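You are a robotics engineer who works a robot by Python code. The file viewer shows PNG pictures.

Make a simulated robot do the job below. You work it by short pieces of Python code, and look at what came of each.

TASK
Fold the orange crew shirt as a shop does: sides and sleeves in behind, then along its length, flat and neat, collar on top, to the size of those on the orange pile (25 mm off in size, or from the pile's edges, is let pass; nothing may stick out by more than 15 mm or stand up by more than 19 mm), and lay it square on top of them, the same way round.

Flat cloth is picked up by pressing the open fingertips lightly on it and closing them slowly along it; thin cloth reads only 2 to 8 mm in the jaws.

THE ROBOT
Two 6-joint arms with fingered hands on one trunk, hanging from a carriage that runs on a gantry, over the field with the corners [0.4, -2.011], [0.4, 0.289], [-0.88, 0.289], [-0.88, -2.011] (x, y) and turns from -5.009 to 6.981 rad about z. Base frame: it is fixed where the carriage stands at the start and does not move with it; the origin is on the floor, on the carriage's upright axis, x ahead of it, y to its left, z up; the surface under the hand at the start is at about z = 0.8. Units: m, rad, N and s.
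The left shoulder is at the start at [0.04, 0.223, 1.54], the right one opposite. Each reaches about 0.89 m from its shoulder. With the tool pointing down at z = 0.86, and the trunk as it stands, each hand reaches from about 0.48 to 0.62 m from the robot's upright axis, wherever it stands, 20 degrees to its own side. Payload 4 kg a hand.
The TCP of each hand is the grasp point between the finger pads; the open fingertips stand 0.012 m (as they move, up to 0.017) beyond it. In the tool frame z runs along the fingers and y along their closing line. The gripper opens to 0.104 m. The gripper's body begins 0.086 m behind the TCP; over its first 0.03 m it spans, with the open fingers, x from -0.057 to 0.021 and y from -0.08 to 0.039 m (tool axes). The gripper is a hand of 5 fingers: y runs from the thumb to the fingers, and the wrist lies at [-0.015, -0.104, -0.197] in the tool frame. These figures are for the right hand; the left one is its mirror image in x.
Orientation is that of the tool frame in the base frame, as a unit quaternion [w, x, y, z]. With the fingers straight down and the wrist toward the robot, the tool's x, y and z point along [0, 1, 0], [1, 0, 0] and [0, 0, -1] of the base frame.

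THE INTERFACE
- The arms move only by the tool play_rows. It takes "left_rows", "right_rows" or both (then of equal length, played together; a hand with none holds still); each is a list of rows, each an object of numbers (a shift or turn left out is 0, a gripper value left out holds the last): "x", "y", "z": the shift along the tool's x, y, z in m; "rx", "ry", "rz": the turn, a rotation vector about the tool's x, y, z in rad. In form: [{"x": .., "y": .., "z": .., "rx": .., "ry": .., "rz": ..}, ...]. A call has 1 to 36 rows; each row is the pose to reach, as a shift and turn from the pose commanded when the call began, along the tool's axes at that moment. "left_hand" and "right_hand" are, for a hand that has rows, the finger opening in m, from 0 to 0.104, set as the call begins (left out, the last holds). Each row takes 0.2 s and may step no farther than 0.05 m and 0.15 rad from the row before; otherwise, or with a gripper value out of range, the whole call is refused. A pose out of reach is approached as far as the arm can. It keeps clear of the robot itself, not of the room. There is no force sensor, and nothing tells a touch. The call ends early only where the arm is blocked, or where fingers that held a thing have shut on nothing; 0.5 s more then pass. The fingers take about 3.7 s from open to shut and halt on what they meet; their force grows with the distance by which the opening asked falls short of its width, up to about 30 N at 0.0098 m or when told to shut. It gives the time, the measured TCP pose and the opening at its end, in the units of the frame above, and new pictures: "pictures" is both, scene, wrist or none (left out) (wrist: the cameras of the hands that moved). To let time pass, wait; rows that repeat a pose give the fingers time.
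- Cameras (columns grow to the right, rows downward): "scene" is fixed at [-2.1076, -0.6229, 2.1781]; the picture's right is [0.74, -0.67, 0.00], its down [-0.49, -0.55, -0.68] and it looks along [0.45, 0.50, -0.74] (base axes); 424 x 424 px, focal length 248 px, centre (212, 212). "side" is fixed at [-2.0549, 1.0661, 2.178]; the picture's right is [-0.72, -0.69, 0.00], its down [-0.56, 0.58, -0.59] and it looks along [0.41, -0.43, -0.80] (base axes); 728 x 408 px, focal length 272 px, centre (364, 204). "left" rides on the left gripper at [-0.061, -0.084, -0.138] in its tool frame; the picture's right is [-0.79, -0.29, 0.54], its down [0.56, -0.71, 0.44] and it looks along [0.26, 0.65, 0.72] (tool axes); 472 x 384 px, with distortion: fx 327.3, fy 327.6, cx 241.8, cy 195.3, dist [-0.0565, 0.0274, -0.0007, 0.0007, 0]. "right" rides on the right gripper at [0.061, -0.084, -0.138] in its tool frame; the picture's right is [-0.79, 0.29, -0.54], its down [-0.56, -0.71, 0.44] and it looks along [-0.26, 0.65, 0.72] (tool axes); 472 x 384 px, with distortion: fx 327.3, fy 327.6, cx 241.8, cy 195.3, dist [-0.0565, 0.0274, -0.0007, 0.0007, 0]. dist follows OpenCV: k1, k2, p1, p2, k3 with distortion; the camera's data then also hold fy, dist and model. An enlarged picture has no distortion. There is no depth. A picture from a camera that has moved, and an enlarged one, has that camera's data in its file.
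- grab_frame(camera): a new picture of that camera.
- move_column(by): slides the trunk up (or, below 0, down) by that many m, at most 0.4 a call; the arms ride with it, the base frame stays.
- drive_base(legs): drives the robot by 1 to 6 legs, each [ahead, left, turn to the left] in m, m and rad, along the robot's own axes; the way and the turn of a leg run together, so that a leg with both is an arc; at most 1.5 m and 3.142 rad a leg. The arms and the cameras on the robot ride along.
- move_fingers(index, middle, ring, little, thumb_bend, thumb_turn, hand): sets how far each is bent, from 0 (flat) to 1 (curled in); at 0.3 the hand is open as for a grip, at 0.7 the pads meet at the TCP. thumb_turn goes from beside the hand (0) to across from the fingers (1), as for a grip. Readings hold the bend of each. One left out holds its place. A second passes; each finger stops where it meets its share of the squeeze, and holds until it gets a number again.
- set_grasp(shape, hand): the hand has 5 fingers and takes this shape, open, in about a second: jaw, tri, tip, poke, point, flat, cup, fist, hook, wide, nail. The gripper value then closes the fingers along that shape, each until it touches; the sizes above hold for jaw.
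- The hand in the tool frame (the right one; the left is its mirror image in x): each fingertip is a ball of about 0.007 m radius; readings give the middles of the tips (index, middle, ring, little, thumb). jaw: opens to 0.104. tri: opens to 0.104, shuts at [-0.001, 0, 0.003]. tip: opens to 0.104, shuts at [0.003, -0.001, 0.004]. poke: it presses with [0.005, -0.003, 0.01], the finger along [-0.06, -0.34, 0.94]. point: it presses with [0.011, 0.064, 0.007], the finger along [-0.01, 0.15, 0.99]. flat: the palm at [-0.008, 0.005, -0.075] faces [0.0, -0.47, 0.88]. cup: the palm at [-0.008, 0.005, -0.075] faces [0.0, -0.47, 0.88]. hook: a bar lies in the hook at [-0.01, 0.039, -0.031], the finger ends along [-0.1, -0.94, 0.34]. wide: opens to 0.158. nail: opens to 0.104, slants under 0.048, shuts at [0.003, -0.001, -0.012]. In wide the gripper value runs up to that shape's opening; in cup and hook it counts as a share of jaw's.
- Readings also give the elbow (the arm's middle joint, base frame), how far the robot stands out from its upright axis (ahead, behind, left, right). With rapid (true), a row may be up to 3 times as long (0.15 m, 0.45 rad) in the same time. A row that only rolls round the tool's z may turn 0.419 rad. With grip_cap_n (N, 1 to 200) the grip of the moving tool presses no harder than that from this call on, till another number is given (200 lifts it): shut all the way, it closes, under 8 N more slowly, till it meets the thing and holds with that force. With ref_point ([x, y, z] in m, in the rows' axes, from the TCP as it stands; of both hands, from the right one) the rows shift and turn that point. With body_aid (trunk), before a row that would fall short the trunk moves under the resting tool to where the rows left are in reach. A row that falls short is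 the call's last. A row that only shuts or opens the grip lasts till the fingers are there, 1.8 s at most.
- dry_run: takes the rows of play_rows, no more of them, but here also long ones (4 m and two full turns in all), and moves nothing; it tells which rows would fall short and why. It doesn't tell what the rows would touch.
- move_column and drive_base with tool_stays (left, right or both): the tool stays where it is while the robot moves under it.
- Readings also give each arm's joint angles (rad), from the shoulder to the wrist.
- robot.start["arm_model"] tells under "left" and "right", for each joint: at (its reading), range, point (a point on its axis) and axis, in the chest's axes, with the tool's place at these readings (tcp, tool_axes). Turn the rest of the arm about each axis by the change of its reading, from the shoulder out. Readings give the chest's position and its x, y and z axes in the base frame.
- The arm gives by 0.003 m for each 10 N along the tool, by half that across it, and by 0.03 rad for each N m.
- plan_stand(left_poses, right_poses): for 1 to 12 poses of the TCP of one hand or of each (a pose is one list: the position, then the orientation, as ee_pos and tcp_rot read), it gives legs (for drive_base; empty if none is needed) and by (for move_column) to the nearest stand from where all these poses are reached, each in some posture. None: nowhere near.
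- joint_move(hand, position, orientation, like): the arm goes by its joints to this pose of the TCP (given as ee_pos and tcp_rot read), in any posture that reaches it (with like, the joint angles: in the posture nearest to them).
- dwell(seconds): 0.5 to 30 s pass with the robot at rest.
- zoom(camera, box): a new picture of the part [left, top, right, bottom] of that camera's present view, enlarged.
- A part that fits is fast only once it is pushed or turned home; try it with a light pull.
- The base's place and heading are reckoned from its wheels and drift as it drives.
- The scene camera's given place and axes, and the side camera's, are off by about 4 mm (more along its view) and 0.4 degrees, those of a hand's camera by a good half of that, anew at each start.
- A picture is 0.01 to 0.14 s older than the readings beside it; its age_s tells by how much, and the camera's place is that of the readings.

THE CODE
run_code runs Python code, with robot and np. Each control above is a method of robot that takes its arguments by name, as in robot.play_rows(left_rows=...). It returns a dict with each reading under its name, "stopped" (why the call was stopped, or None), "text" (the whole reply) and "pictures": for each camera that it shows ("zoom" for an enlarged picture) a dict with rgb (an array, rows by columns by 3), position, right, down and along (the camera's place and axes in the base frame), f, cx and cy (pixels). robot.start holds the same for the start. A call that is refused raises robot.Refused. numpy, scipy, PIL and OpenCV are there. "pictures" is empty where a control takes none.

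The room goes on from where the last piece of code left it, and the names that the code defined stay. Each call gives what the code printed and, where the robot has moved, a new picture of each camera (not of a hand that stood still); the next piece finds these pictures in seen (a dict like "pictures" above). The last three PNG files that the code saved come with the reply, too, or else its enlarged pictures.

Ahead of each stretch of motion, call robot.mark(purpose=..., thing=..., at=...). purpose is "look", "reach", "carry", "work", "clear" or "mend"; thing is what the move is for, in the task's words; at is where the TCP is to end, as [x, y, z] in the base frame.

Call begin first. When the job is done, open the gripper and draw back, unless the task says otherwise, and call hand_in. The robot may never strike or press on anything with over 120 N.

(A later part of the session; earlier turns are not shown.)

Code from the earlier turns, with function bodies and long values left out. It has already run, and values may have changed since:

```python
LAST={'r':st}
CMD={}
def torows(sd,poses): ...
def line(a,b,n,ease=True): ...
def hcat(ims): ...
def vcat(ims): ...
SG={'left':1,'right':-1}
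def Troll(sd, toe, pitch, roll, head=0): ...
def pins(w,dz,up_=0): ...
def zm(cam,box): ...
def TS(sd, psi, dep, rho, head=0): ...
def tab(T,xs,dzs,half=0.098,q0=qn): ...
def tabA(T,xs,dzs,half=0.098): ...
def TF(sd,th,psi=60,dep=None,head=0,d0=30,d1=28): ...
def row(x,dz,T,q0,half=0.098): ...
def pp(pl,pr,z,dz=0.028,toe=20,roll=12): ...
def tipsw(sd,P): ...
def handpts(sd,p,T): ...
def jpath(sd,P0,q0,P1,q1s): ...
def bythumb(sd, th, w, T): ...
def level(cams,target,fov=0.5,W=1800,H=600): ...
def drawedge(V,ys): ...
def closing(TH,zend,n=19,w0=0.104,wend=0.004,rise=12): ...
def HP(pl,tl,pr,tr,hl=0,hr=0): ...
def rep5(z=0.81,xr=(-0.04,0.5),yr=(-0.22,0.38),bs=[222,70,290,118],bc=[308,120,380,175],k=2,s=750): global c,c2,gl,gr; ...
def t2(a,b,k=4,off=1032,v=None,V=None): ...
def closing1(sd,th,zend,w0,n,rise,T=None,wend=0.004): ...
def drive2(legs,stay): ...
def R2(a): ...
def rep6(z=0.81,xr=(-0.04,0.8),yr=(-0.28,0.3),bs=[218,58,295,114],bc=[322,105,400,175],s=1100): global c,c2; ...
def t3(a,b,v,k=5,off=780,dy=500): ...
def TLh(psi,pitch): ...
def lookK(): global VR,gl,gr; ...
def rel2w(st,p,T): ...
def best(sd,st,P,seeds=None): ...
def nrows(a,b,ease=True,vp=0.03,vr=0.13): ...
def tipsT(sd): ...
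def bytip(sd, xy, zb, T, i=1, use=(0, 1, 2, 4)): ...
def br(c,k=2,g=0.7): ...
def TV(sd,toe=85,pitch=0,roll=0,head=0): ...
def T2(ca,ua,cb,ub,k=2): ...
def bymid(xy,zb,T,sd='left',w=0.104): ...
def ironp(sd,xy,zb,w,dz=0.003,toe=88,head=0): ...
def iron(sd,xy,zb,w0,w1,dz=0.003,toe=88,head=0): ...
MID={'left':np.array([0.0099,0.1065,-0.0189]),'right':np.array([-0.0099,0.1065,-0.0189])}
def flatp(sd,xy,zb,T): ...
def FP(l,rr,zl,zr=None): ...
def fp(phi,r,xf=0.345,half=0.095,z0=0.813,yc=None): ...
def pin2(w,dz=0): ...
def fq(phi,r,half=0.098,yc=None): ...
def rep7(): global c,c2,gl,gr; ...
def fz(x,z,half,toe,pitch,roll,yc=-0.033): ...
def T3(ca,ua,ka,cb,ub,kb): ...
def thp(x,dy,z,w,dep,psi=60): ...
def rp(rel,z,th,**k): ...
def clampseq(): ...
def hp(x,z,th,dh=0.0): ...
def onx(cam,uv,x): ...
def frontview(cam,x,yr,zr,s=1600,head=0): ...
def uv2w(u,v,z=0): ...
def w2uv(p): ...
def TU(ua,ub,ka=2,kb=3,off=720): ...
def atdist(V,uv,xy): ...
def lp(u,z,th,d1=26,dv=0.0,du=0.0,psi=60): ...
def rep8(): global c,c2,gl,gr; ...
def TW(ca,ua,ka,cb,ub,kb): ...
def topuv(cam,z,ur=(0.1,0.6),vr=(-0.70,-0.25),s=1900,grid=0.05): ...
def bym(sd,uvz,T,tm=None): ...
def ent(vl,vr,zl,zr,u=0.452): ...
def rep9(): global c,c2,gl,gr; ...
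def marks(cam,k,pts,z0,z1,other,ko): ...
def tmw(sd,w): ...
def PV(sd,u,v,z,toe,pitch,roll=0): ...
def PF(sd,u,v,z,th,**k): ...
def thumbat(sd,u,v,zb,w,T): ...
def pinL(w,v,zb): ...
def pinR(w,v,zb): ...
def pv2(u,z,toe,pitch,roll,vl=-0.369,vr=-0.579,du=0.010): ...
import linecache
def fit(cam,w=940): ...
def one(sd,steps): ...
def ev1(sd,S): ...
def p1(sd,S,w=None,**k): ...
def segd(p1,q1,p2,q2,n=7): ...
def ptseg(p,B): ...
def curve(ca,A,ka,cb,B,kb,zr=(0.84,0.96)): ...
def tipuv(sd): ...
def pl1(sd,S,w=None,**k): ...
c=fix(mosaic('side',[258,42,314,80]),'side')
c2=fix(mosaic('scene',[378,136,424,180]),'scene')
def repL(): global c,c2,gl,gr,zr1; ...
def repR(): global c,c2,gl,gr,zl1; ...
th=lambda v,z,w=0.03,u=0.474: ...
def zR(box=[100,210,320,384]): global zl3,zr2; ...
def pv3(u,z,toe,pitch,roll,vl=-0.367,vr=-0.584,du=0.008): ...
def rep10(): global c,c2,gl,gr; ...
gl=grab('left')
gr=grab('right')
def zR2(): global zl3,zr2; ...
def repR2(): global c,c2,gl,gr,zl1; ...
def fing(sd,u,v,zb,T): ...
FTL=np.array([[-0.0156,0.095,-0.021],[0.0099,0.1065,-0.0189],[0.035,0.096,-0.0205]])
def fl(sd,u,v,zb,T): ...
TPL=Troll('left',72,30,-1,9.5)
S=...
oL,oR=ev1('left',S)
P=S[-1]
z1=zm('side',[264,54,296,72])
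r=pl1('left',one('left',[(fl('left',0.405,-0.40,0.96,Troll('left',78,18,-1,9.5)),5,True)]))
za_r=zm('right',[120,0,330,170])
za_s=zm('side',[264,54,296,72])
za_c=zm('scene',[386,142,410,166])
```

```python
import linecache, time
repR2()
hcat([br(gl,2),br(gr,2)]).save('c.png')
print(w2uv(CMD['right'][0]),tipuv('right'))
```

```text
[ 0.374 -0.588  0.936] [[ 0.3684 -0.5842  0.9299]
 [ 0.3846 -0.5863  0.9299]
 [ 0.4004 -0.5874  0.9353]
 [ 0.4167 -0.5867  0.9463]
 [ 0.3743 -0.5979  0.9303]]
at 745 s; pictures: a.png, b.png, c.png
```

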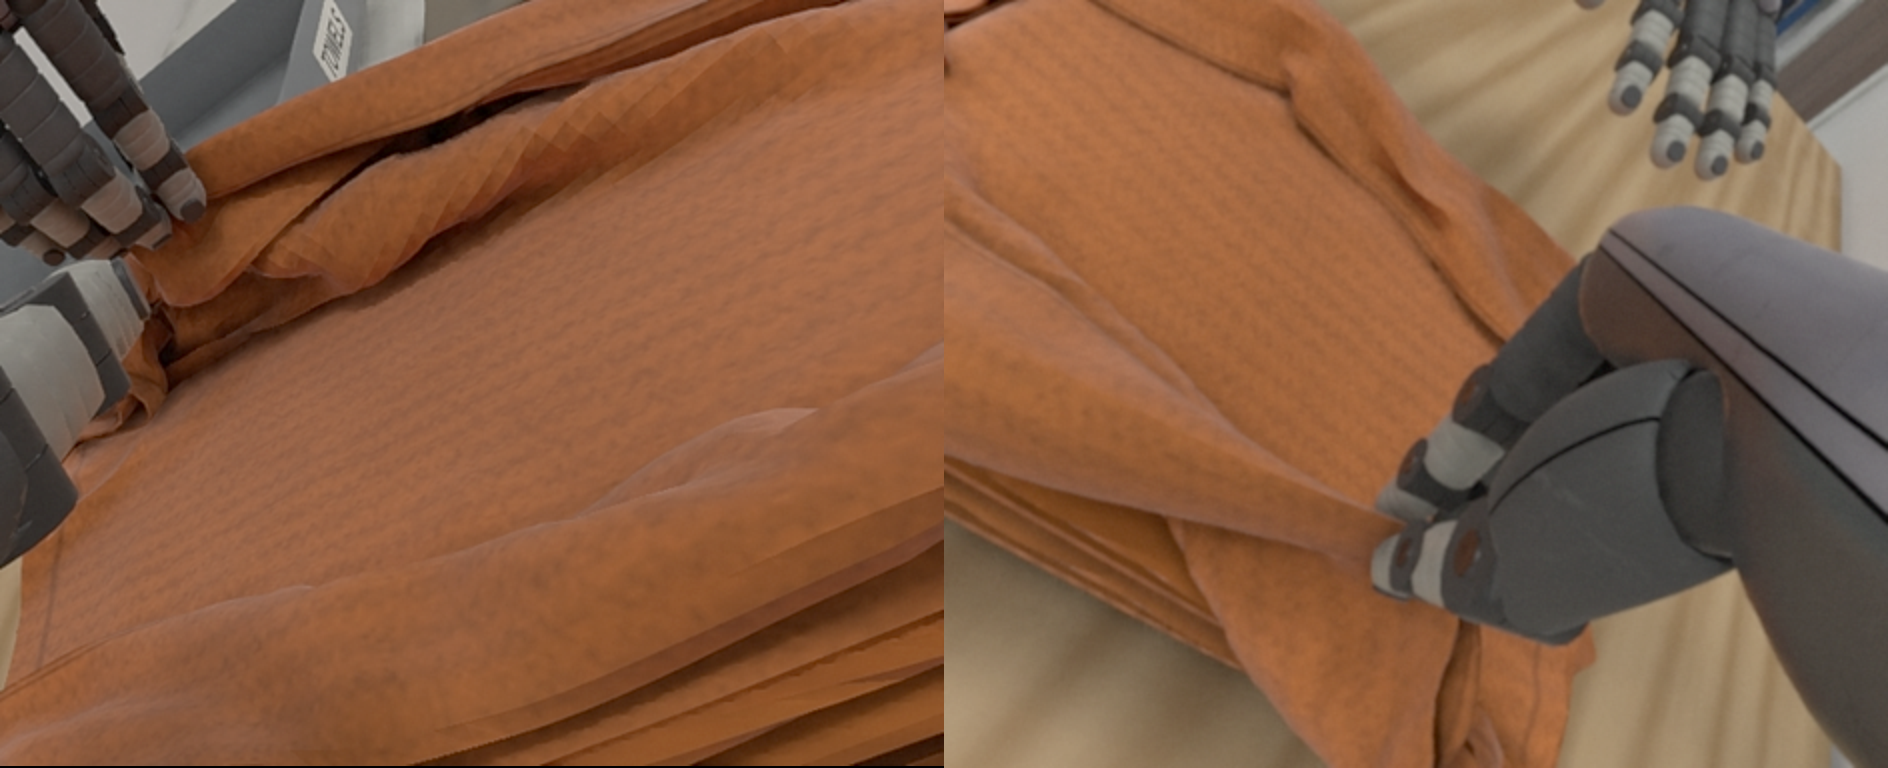

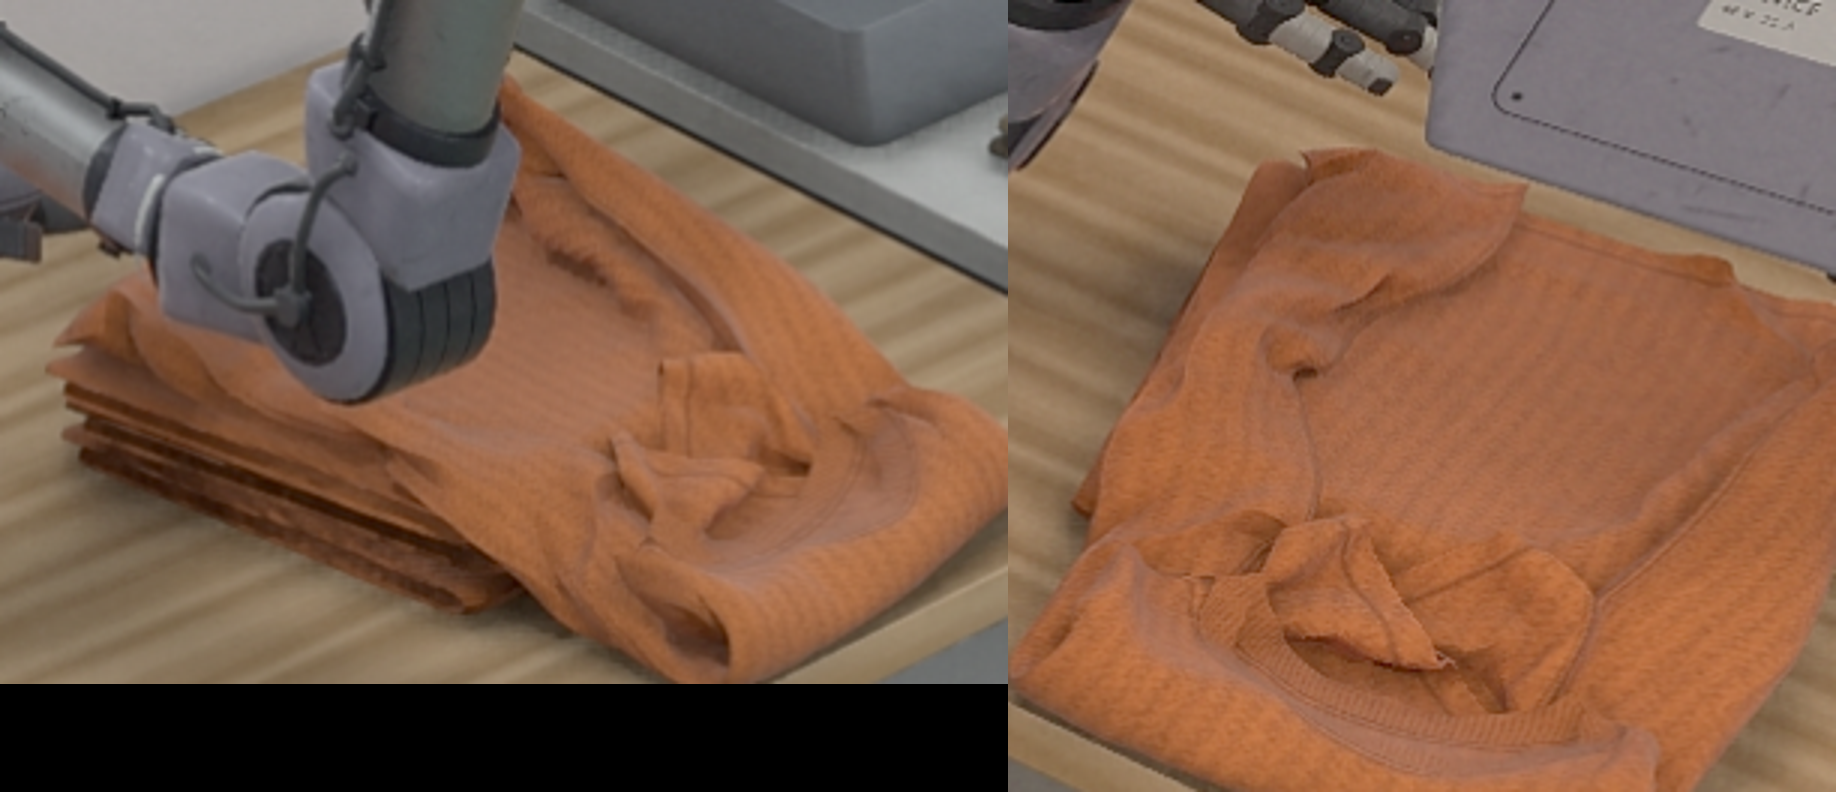

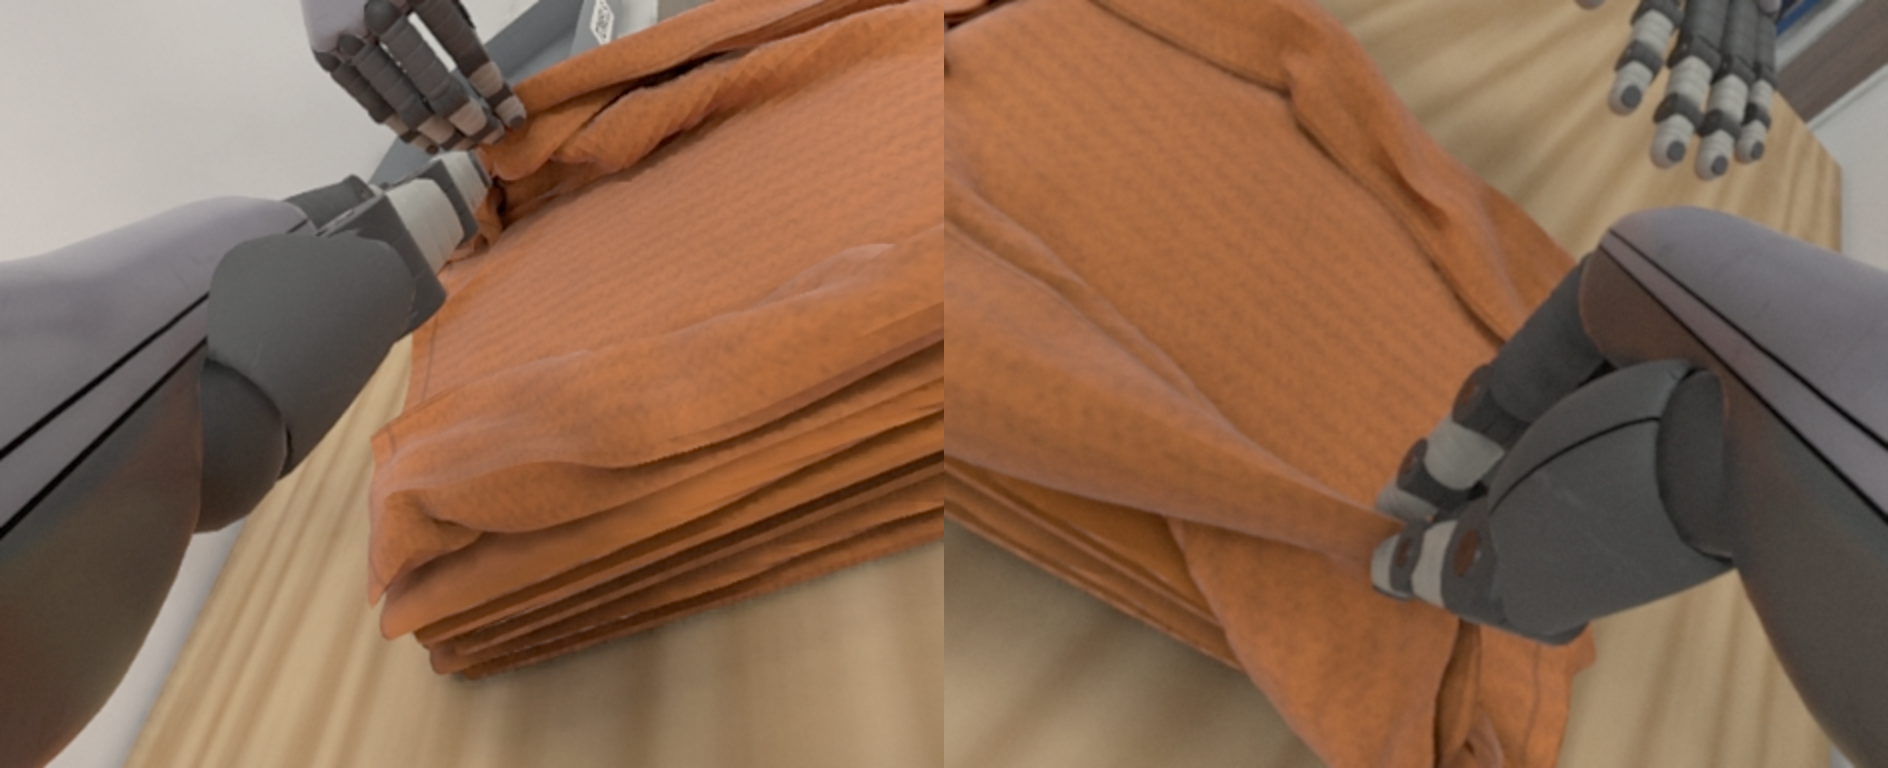

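```python
print(FTL); print(tipsT('left').round(4))
for p in (0,8,15,22,30):
    T=Troll('left',88,p,0,9.5);P=fl('left',0.31,-0.588,0.862,T)
    W=np.array([w2uv(t) for t in P[0]+tipsT('left')@T.T]).round(3)
    print(p,w2uv(P[0]).round(3),W.tolist())
z1=zm('right',[200,230,400,384]);z2=zm('left',[200,20,380,160])
hcat([br(z1,2),br(z2,2)]).save('a.png')
hcat([topuv(c,0.868,ur=(0.1,0.55),vr=(-0.70,-0.40),s=2000),topuv(c2,0.868,ur=(0.1,0.55),vr=(-0.70,-0.40),s=2000),topuv(gl,0.866,ur=(0.1,0.55),vr=(-0.70,-0.40),s=2000)]).save('b.png')
```

```text
[[-0.0156  0.095  -0.021 ]
 [ 0.0099  0.1065 -0.0189]
 [ 0.035   0.096  -0.0205]]
[[-0.015   0.0957 -0.0253]
 [ 0.0099  0.106  -0.0194]
 [ 0.0347  0.0981 -0.0239]
 [ 0.0587  0.0751 -0.0362]
 [-0.0409  0.0562 -0.047 ]]
0 [ 0.296 -0.482  0.85 ] [[0.285, -0.578, 0.875], [0.31, -0.588, 0.869], [0.334, -0.579, 0.874], [0.358, -0.555, 0.886], [0.257, -0.54, 0.897]]
8 [ 0.297 -0.486  0.835] [[0.285, -0.577, 0.874], [0.31, -0.587, 0.869], [0.334, -0.578, 0.873], [0.358, -0.553, 0.882], [0.257, -0.536, 0.89]]
15 [ 0.297 -0.49   0.824] [[0.285, -0.577, 0.874], [0.31, -0.587, 0.871], [0.334, -0.578, 0.873], [0.358, -0.552, 0.879], [0.257, -0.534, 0.884]]
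22 [ 0.297 -0.497  0.814] [[0.285, -0.576, 0.873], [0.31, -0.587, 0.872], [0.334, -0.577, 0.873], [0.358, -0.551, 0.876], [0.257, -0.533, 0.879]]
30 [ 0.297 -0.506  0.803] [[0.285, -0.576, 0.873], [0.31, -0.587, 0.873], [0.334, -0.577, 0.873], [0.358, -0.55, 0.872], [0.257, -0.532, 0.872]]
at 745 s; pictures: a.png, b.png
```

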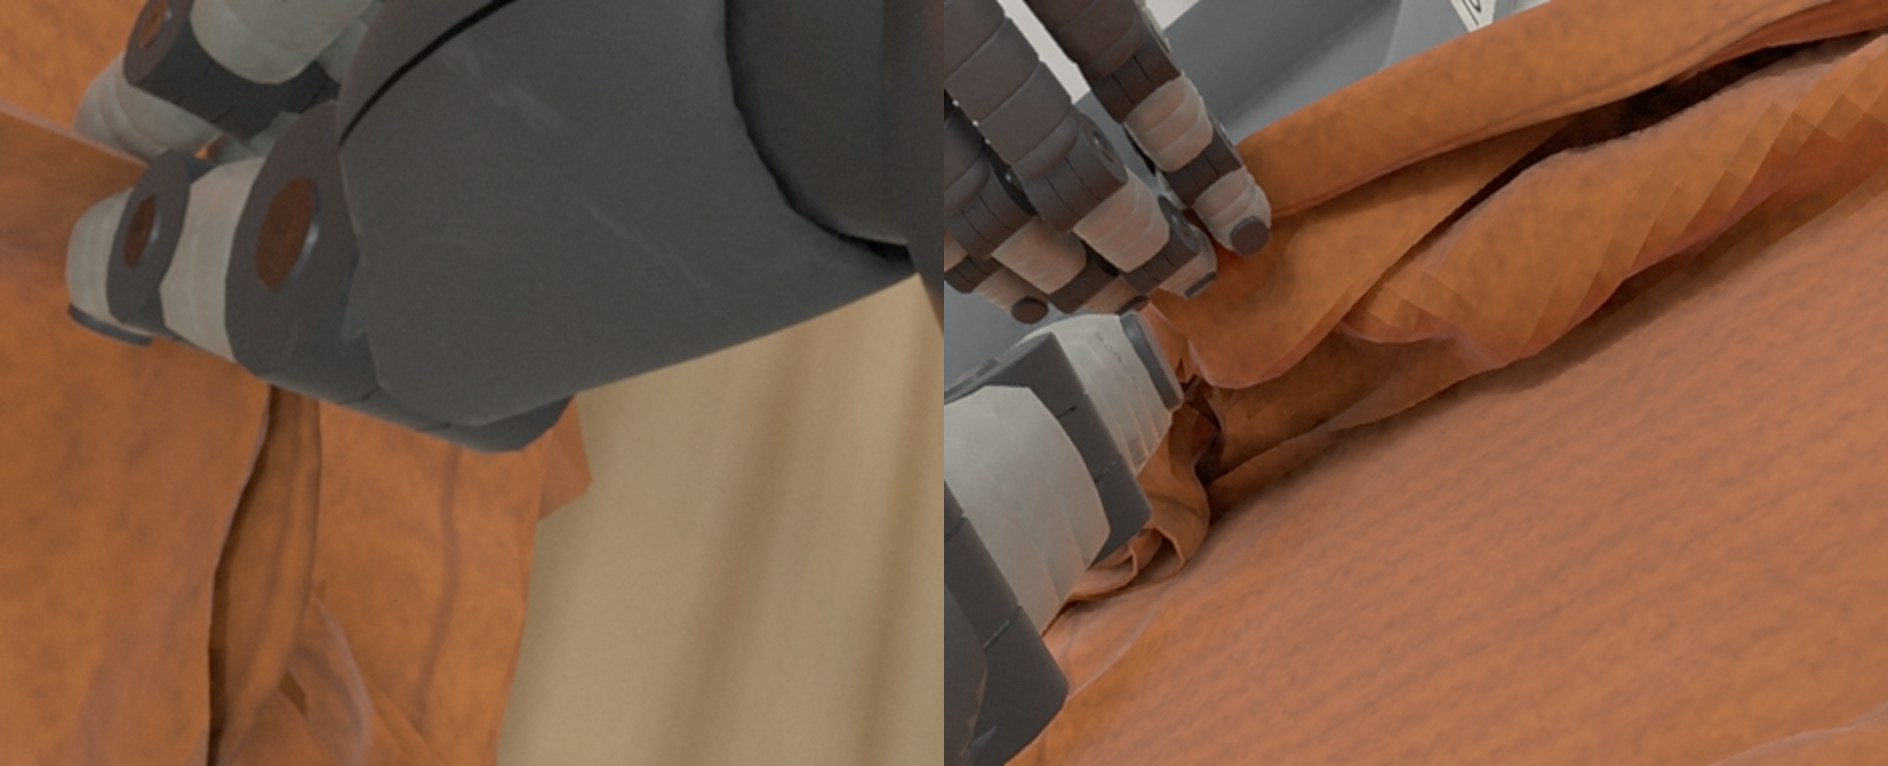

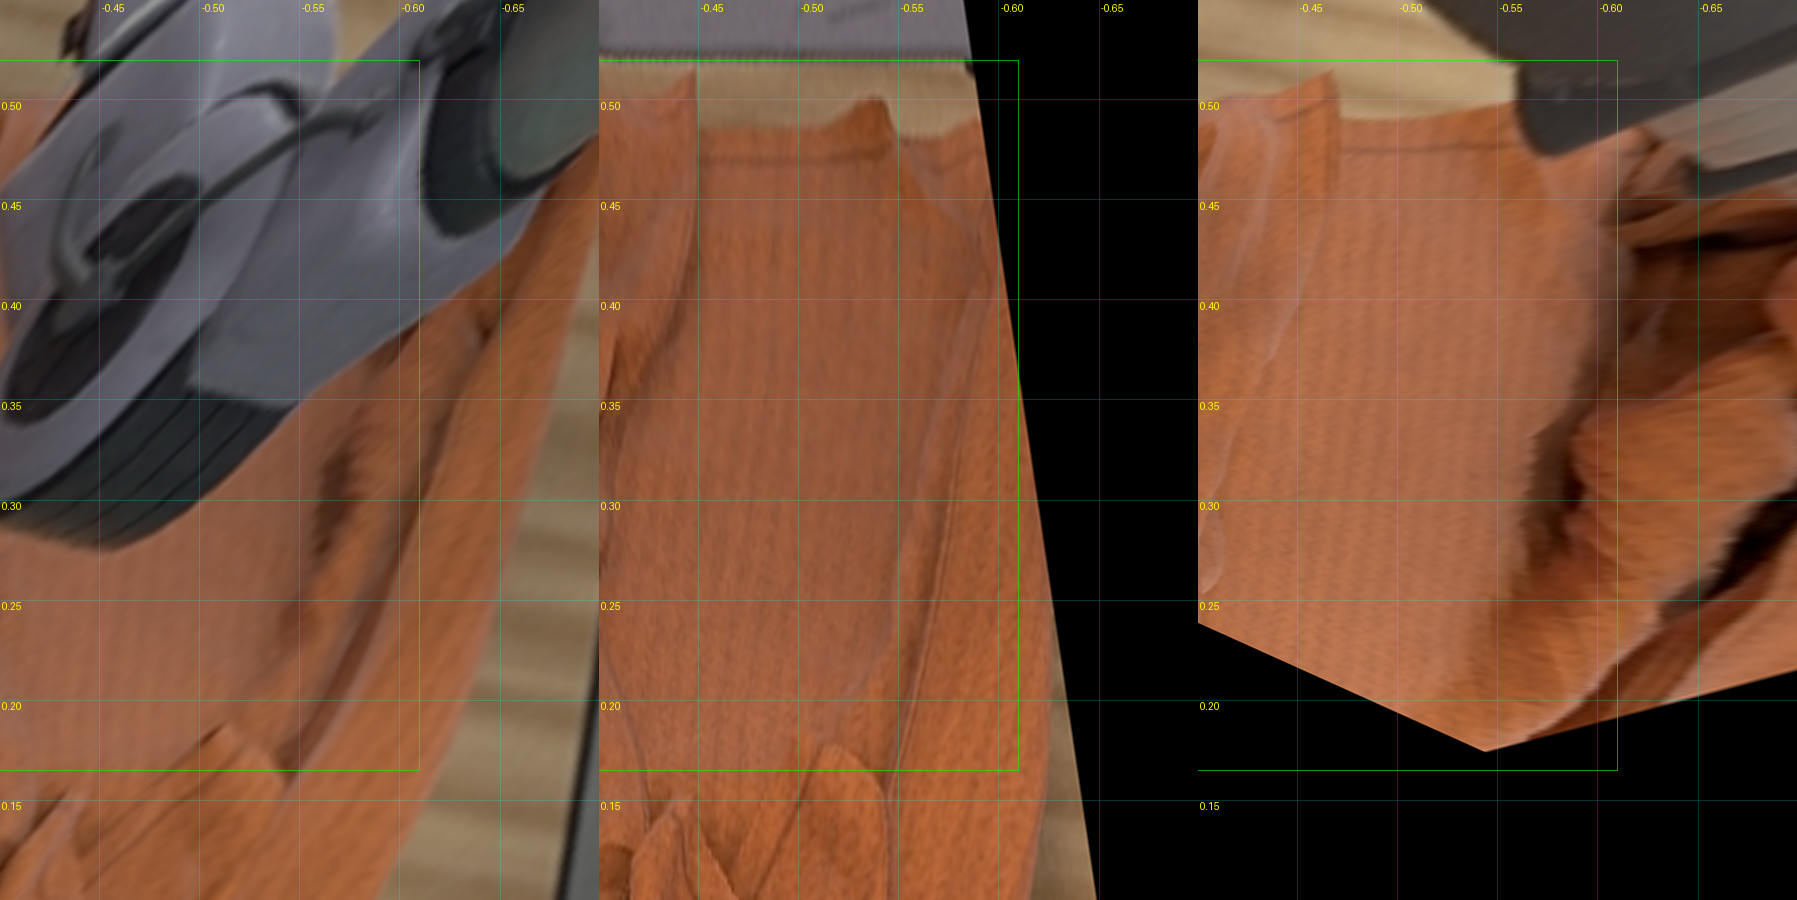

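```python
T=Troll('left',86,10,0,9.5)
A0=fl('left',0.31,-0.50,0.905,T);A=fl('left',0.297,-0.535,0.873,T);B=fl('left',0.297,-0.586,0.869,T);C=fl('left',0.297,-0.588,0.861,T)
S1=one('left',[(A0,6,False),(A,4,True)]);S2=line(A,B,5,True)+line(B,C,2,True)
ev1('left',S1+S2)
```

```text
err 0.0000 margin -0.16 sv 0.123 clear 0.035
at 745 s; pictures: none, as the robot has not moved
```

```python
for toe in (70,78,86):
  for pt in (8,14,20):
    for ro in (-8,0,8):
        T=Troll('left',toe,pt,ro,9.5)
        A0=fl('left',0.31,-0.50,0.905,T);A=fl('left',0.297,-0.535,0.873,T);B=fl('left',0.297,-0.586,0.869,T);C=fl('left',0.297,-0.588,0.861,T)
        S=one('left',[(A0,4,False),(A,1,True),(C,2,True)])
        print(toe,pt,ro,end=' ');oL,oR=ev1('left',S)
print(oL[-1][3].round(2)); print([ (j['range']) for j in robot.start['arm_model']['left']['joints']] if 'joints' in robot.start['arm_model']['left'] else robot.start['arm_model']['left'])
```

```text
70 8 -8 err 0.0788 margin -0.21 sv 0.120 clear 0.089
70 8 0 err 0.0439 margin -0.21 sv 0.123 clear 0.070
70 8 8 err 0.0117 margin -0.21 sv 0.127 clear 0.052
70 14 -8 err 0.0342 margin -0.21 sv 0.123 clear 0.077
70 14 0 err 0.0009 margin -0.21 sv 0.126 clear 0.058
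70 14 8 err 0.0000 margin -0.17 sv 0.127 clear 0.052
70 20 -8 err 0.0001 margin -0.20 sv 0.123 clear 0.067
70 20 0 err 0.0001 margin -0.15 sv 0.126 clear 0.064
70 20 8 err 0.0001 margin -0.11 sv 0.125 clear 0.059
78 8 -8 err 0.0347 margin -0.21 sv 0.125 clear 0.064
78 8 0 err 0.0047 margin -0.21 sv 0.127 clear 0.044
78 8 8 err 0.0000 margin -0.18 sv 0.127 clear 0.036
78 14 -8 err 0.0001 margin -0.20 sv 0.127 clear 0.053
78 14 0 err 0.0000 margin -0.16 sv 0.127 clear 0.049
78 14 8 err 0.0000 margin -0.12 sv 0.125 clear 0.043
78 20 -8 err 0.0001 margin -0.14 sv 0.126 clear 0.059
78 20 0 err 0.0001 margin -0.10 sv 0.124 clear 0.055
78 20 8 err 0.0000 margin -0.07 sv 0.118 clear 0.050
86 8 -8 err 0.0000 margin -0.21 sv 0.127 clear 0.038
86 8 0 err 0.0000 margin -0.17 sv 0.126 clear 0.032
86 8 8 err 0.0000 margin -0.15 sv 0.122 clear 0.026
86 14 -8 err 0.0000 margin -0.15 sv 0.126 clear 0.044
86 14 0 err 0.0000 margin -0.12 sv 0.124 clear 0.039
86 14 8 err 0.0000 margin -0.09 sv 0.114 clear 0.033
86 20 -8 err 0.0000 margin -0.09 sv 0.123 clear 0.050
86 20 0 err 0.0000 margin -0.06 sv 0.115 clear 0.046
86 20 8 err 0.0000 margin -0.04 sv 0.104 clear 0.040
[ 0.27 -0.23  0.    1.24  0.78 -1.53 -1.46]
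{'at': [-0.73356, 1.14686, 0.0, 2.12284, 0.29339, -0.65258, 0.90426], 'range': [[-1.15192, 2.96706], [-0.40143, 2.56563], [0.0, 0.0], [0.03491, 2.51327], [-2.86234, 2.86234], [-2.00713, 2.00713], [-3.00197, 3.00197]], 'point': [[0.04, 0.1523, 0.0], [0.04, 0.223, 0.0], [0.0116, 0.3171, -0.0315], [-0.0323, 0.5367, -0.1254], [0.0492, 0.5129, -0.1844], [0.2517, 0.4512, -0.241], [0.2847, 0.4511, -0.285]], 'axis': [[0.0, -1.0, 0.0], [0.7428, 0.0, -0.6695], [0.0, 0.0, 0.0], [-0.6103, -0.4113, -0.677], [-0.7769, 0.478, 0.4099], [-0.629, -0.6181, -0.4714], [-0.6002, 0.0008, 0.7998]], 'slides': [False, False, False, False, False, False, False], 'tcp': [0.3558, 0.436, -0.4384], 'tool_axes': [[0.0007, 1.0, -0.0005], [1.0, -0.0007, -0.002], [-0.002, -0.0005, -1.0]]}
at 745 s; pictures: none, as the robot has not moved
```

```python
for toe,pt,ro in ((86,14,0),(92,16,4),(98,18,4),(90,20,4),(86,10,0)):
    T=Troll('left',toe,pt,ro,9.5)
    A0=fl('left',0.31,-0.50,0.905,T);A=fl('left',0.297,-0.535,0.873,T);B=fl('left',0.297,-0.586,0.869,T);C=fl('left',0.297,-0.588,0.861,T)
    S=one('left',[(A0,7,False),(A,4,True),(B,4,True),(C,2,True)])
    print(toe,pt,ro,end=' ');ev1('left',S)
    print(robot.dry_run(left_rows=torows('left',S))['text'][:400])
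```

```text
86 14 0 err 0.0000 margin -0.12 sv 0.121 clear 0.039
left hand would fall short: row 12, 13, 14, 15, 16, 17 (row 12: the arm would meet the robot's body; short by 0.008 m and 0.0 rad; another posture of the arm reaches the last pose; with body_aid the robot looks for a place from which the rows are in reach)
left fingertips at the last pose, as now bent (base frame): [[0.363, -0.525, 0.871], [0.39, -0.53, 0.868], [0.412, -0.516, 0.871], [0.43, -0.48
92 16 4 err 0.0001 margin -0.07 sv 0.104 clear 0.030
left hand would fall short: row 13, 14, 15, 16, 17 (row 13: the arm would meet the robot's body; short by 0.007 m and 0.0 rad; another posture of the arm reaches the last pose; with body_aid the robot looks for a place from which the rows are in reach)
left fingertips at the last pose, as now bent (base frame): [[0.364, -0.522, 0.874], [0.39, -0.53, 0.87], [0.414, -0.518, 0.871], [0.435, -0.49, 0.
98 18 4 err 0.0001 margin -0.01 sv 0.082 clear 0.024
every row is in reach
left fingertips at the last pose, as now bent (base frame): [[0.365, -0.519, 0.874], [0.39, -0.53, 0.87], [0.415, -0.521, 0.871], [0.439, -0.495, 0.874], [0.34, -0.474, 0.885]]
90 20 4 err 0.0001 margin -0.04 sv 0.101 clear 0.037
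left hand would fall short: row 14, 15, 16, 17 (row 14: the arm would meet the robot's body; short by 0.009 m and 0.0 rad; another posture of the arm reaches the last pose; with body_aid the robot looks for a place from which the rows are in reach)
left fingertips at the last pose, as now bent (base frame): [[0.364, -0.522, 0.874], [0.39, -0.53, 0.87], [0.414, -0.518, 0.871], [0.434, -0.489, 0.873
86 10 0 err 0.0000 margin -0.16 sv 0.122 clear 0.035
left hand would fall short: row 10, 11, 12, 13, 14, 15, 16, 17 (row 10: the arm would meet the robot's body; short by 0.01 m and 0.0 rad; another posture of the arm reaches the last pose; with body_aid the robot looks for a place from which the rows are in reach)
left fingertips at the last pose, as now bent (base frame): [[0.363, -0.526, 0.871], [0.39, -0.53, 0.867], [0.412, -0.516, 0.871], [0.43
at 745 s; pictures: scene, side
```

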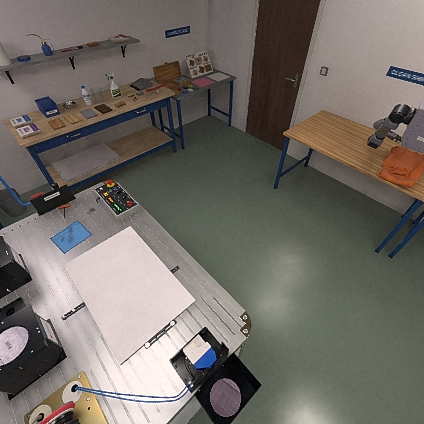

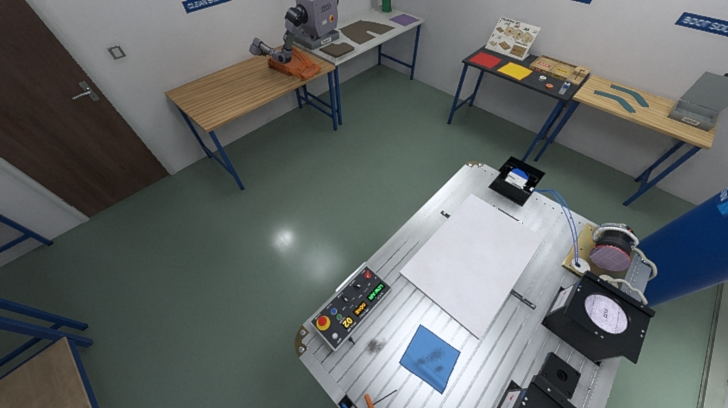

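```python
T=Troll('left',101,17,3,9.5)
A0=fl('left',0.305,-0.48,0.915,T);A=fl('left',0.295,-0.530,0.874,T);B=fl('left',0.295,-0.585,0.869,T);C=fl('left',0.295,-0.587,0.861,T)
S1=one('left',[(A0,7,False),(A,4,True)]);S2=line(A,B,5,True)+line(B,C,2,True)
ev1('left',S1);ev1('left',S1+S2)
d=robot.dry_run(left_rows=torows('left',S1+S2))['text'];print(d[:100])
if 'fall short' not in d:
    robot.mark(purpose='mend',thing='orange crew shirt: tuck the inner layer of the right side out to the fold line',at=[float(x) for x in C[0]])
    pl1('left',S1);repR2();print(tipuv('left'))
```

```text
err 0.0000 margin 0.09 sv 0.091 clear 0.070
err 0.0001 margin -0.00 sv 0.079 clear 0.022
every row is in reach
left fingertips at the last pose, as now bent (base frame): [[0.364, -0.517, 0
t 747.9 stopped None chest [-0.0739, -0.4927, 1.3814] base [-0.0741, -0.4958, 0.164]
  left [ 0.3706 -0.3777  0.8344] dev [ 0.5 -0.4 -0.7] rot [0.001 0.001 0.004] w 0.0 bend [0.0, 0.0, 0.0, 0.0, 0.7, 0.0] tipz [0.8802 0.8763 0.877  0.8809 0.8908]
  right [ 0.4663 -0.5181  0.9348] dev [ 0.4  0.1 -1.2] rot [ 0.003 -0.001  0.   ] w 0.0 bend [0.68, 0.71, 0.72, 0.72, 0.7, 1.0] tipz [0.923  0.923  0.9284 0.9394 0.9234]
[[ 0.2741 -0.5136  0.8872]
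 [ 0.296  -0.5299  0.8833]
 [ 0.3221 -0.5263  0.884 ]
 [ 0.351  -0.5061  0.8879]
 [ 0.2581 -0.4653  0.8978]]
at 751 s; pictures: scene, left, side, a.png, b.png
```

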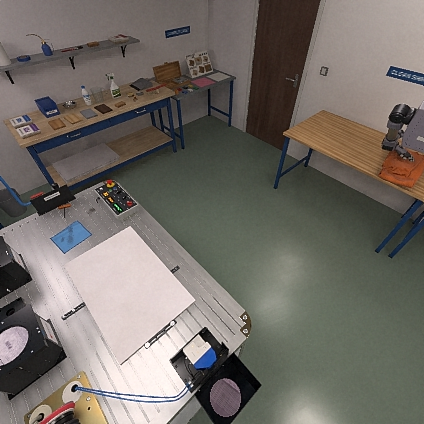

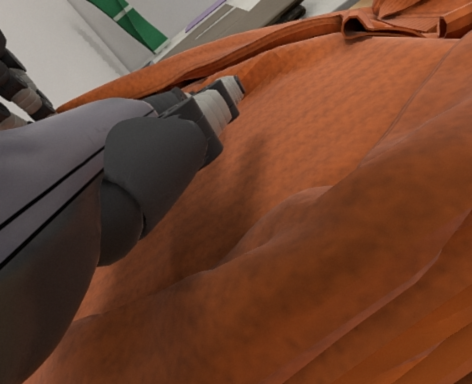

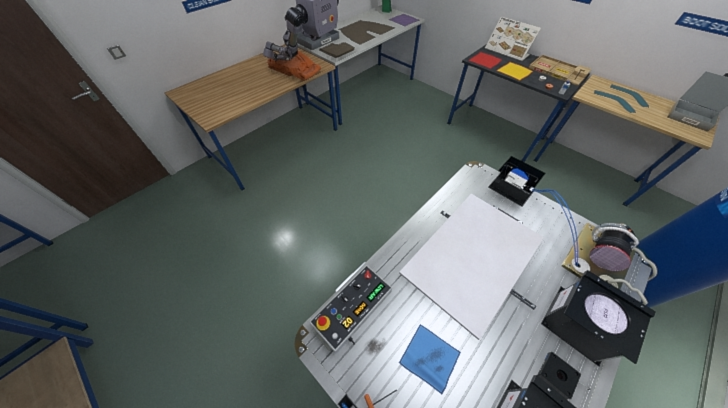

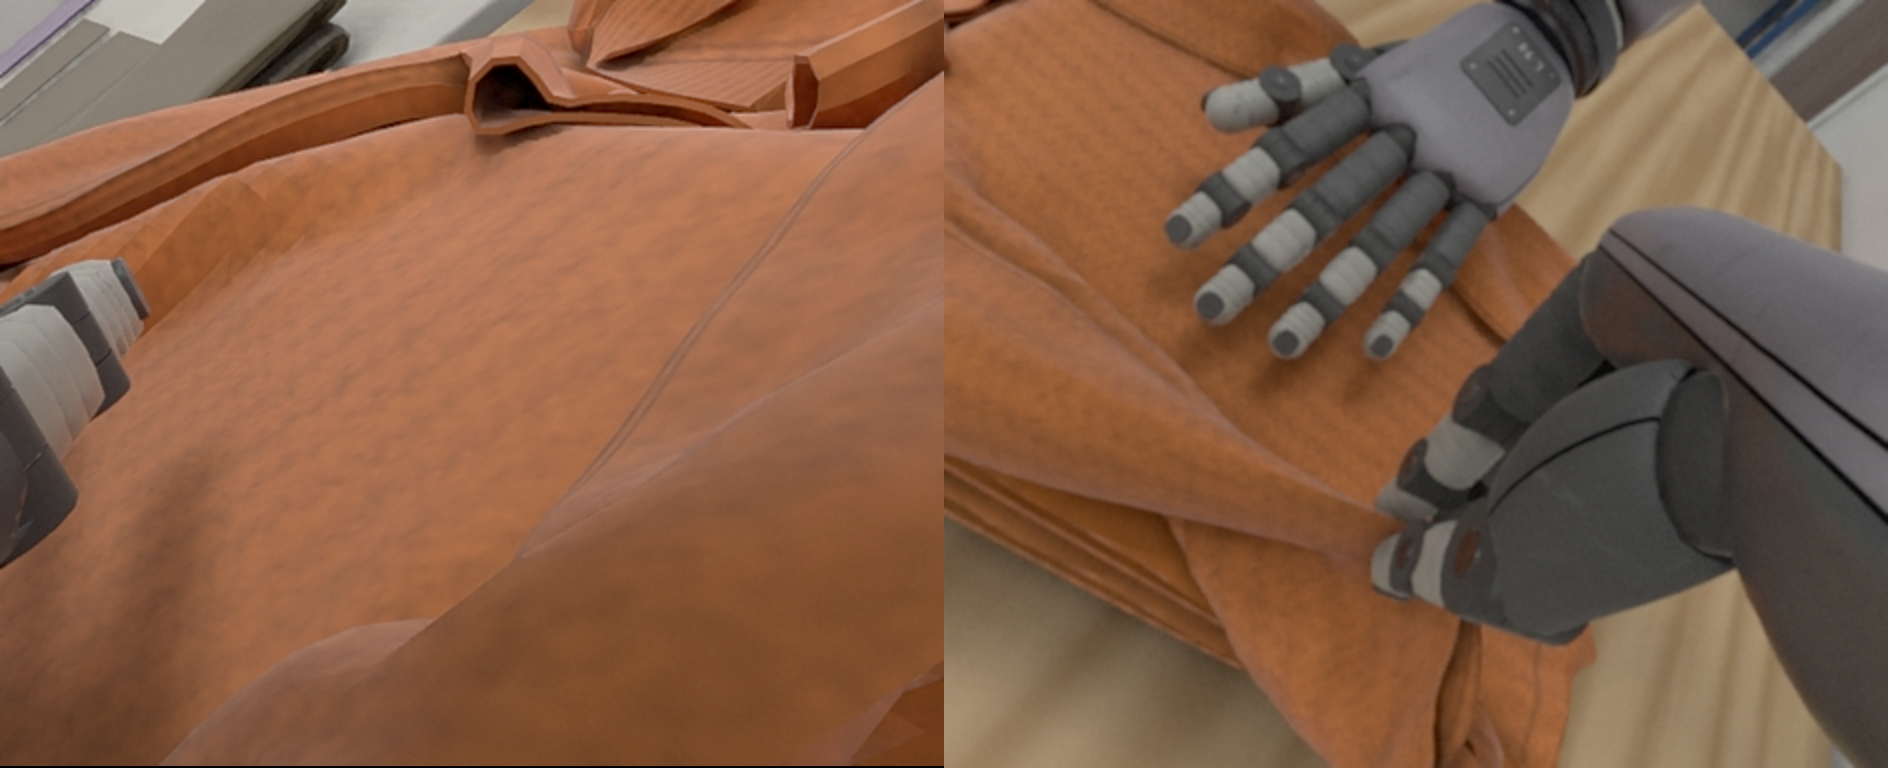

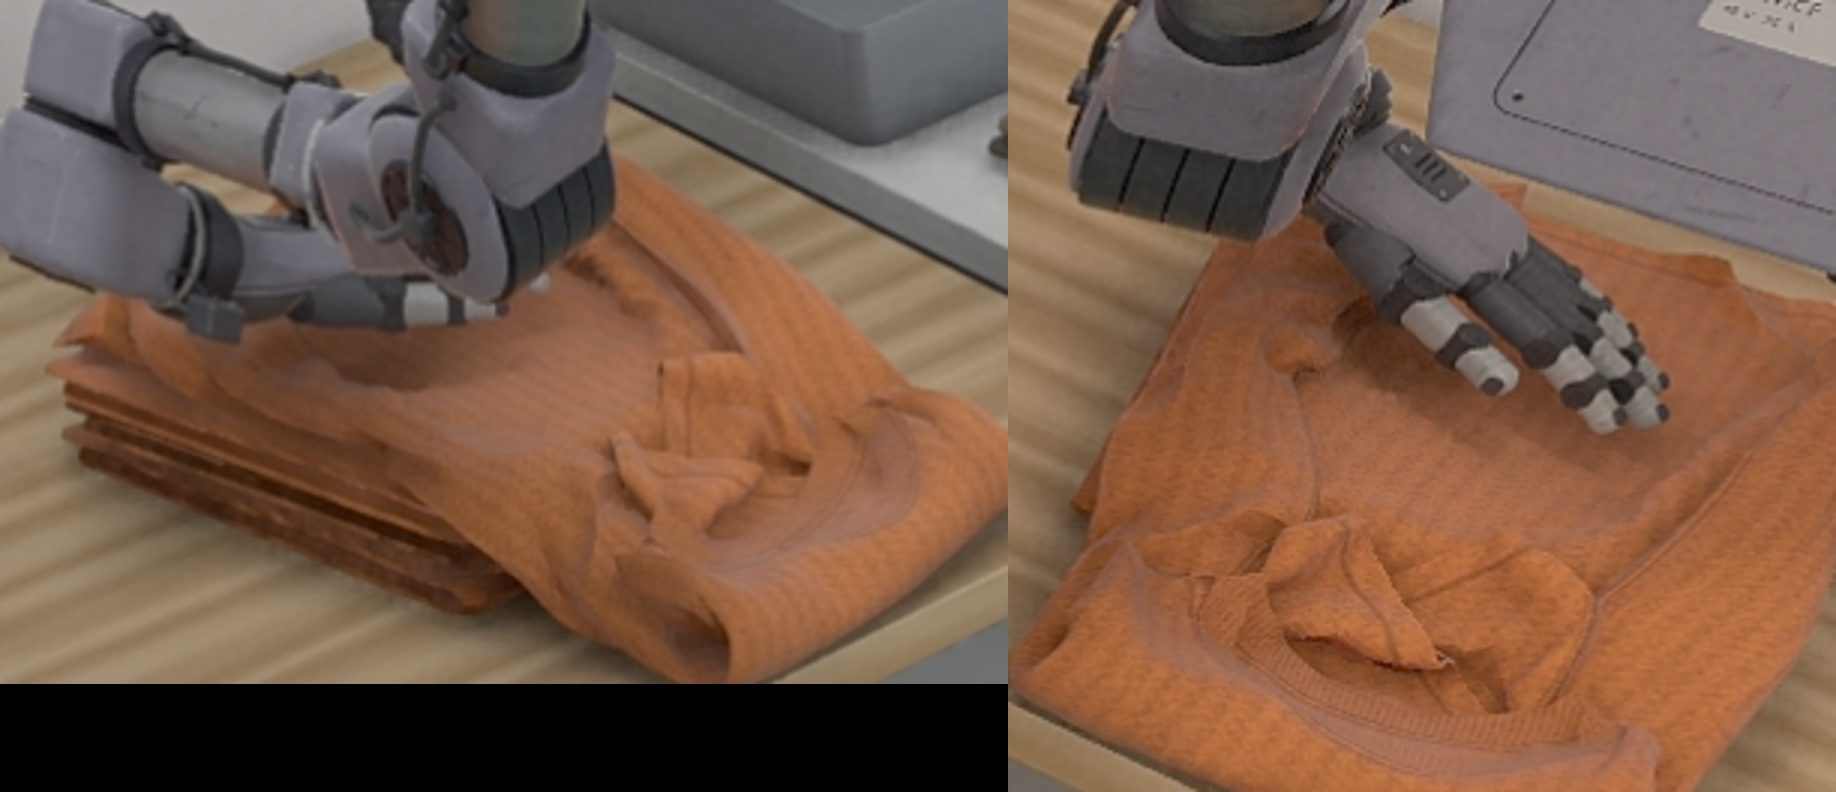

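```python
A1=fl('left',0.295,-0.545,0.868,T);B=fl('left',0.295,-0.583,0.867,T);C=fl('left',0.295,-0.587,0.860,T)
S2=one('left',[(A1,2,False),(B,5,False),(C,3,True)])
pl1('left',S2);repR2();print(tipuv('left'))
```

```text
t 753.2 stopped None chest [-0.074, -0.4927, 1.3814] base [-0.0741, -0.4958, 0.164]
  left [ 0.3798 -0.4338  0.8207] dev [ 0.3 -0.3 -0.4] rot [-0.001 -0.001  0.006] w 0.0 bend [0.0, 0.0, 0.0, 0.0, 0.7, 0.0] tipz [0.8667 0.8628 0.8636 0.8674 0.8771]
  right [ 0.4662 -0.5181  0.9347] dev [ 0.3  0.1 -1.3] rot [ 0.003 -0.001  0.   ] w 0.0 bend [0.68, 0.71, 0.72, 0.72, 0.7, 1.0] tipz [0.9229 0.9229 0.9283 0.9393 0.9233]
[[ 0.274  -0.5704  0.8737]
 [ 0.2959 -0.5867  0.8698]
 [ 0.3221 -0.583   0.8706]
 [ 0.3509 -0.5627  0.8744]
 [ 0.2579 -0.5221  0.8841]]
at 753 s; pictures: scene, left, side, a.png, b.png
```

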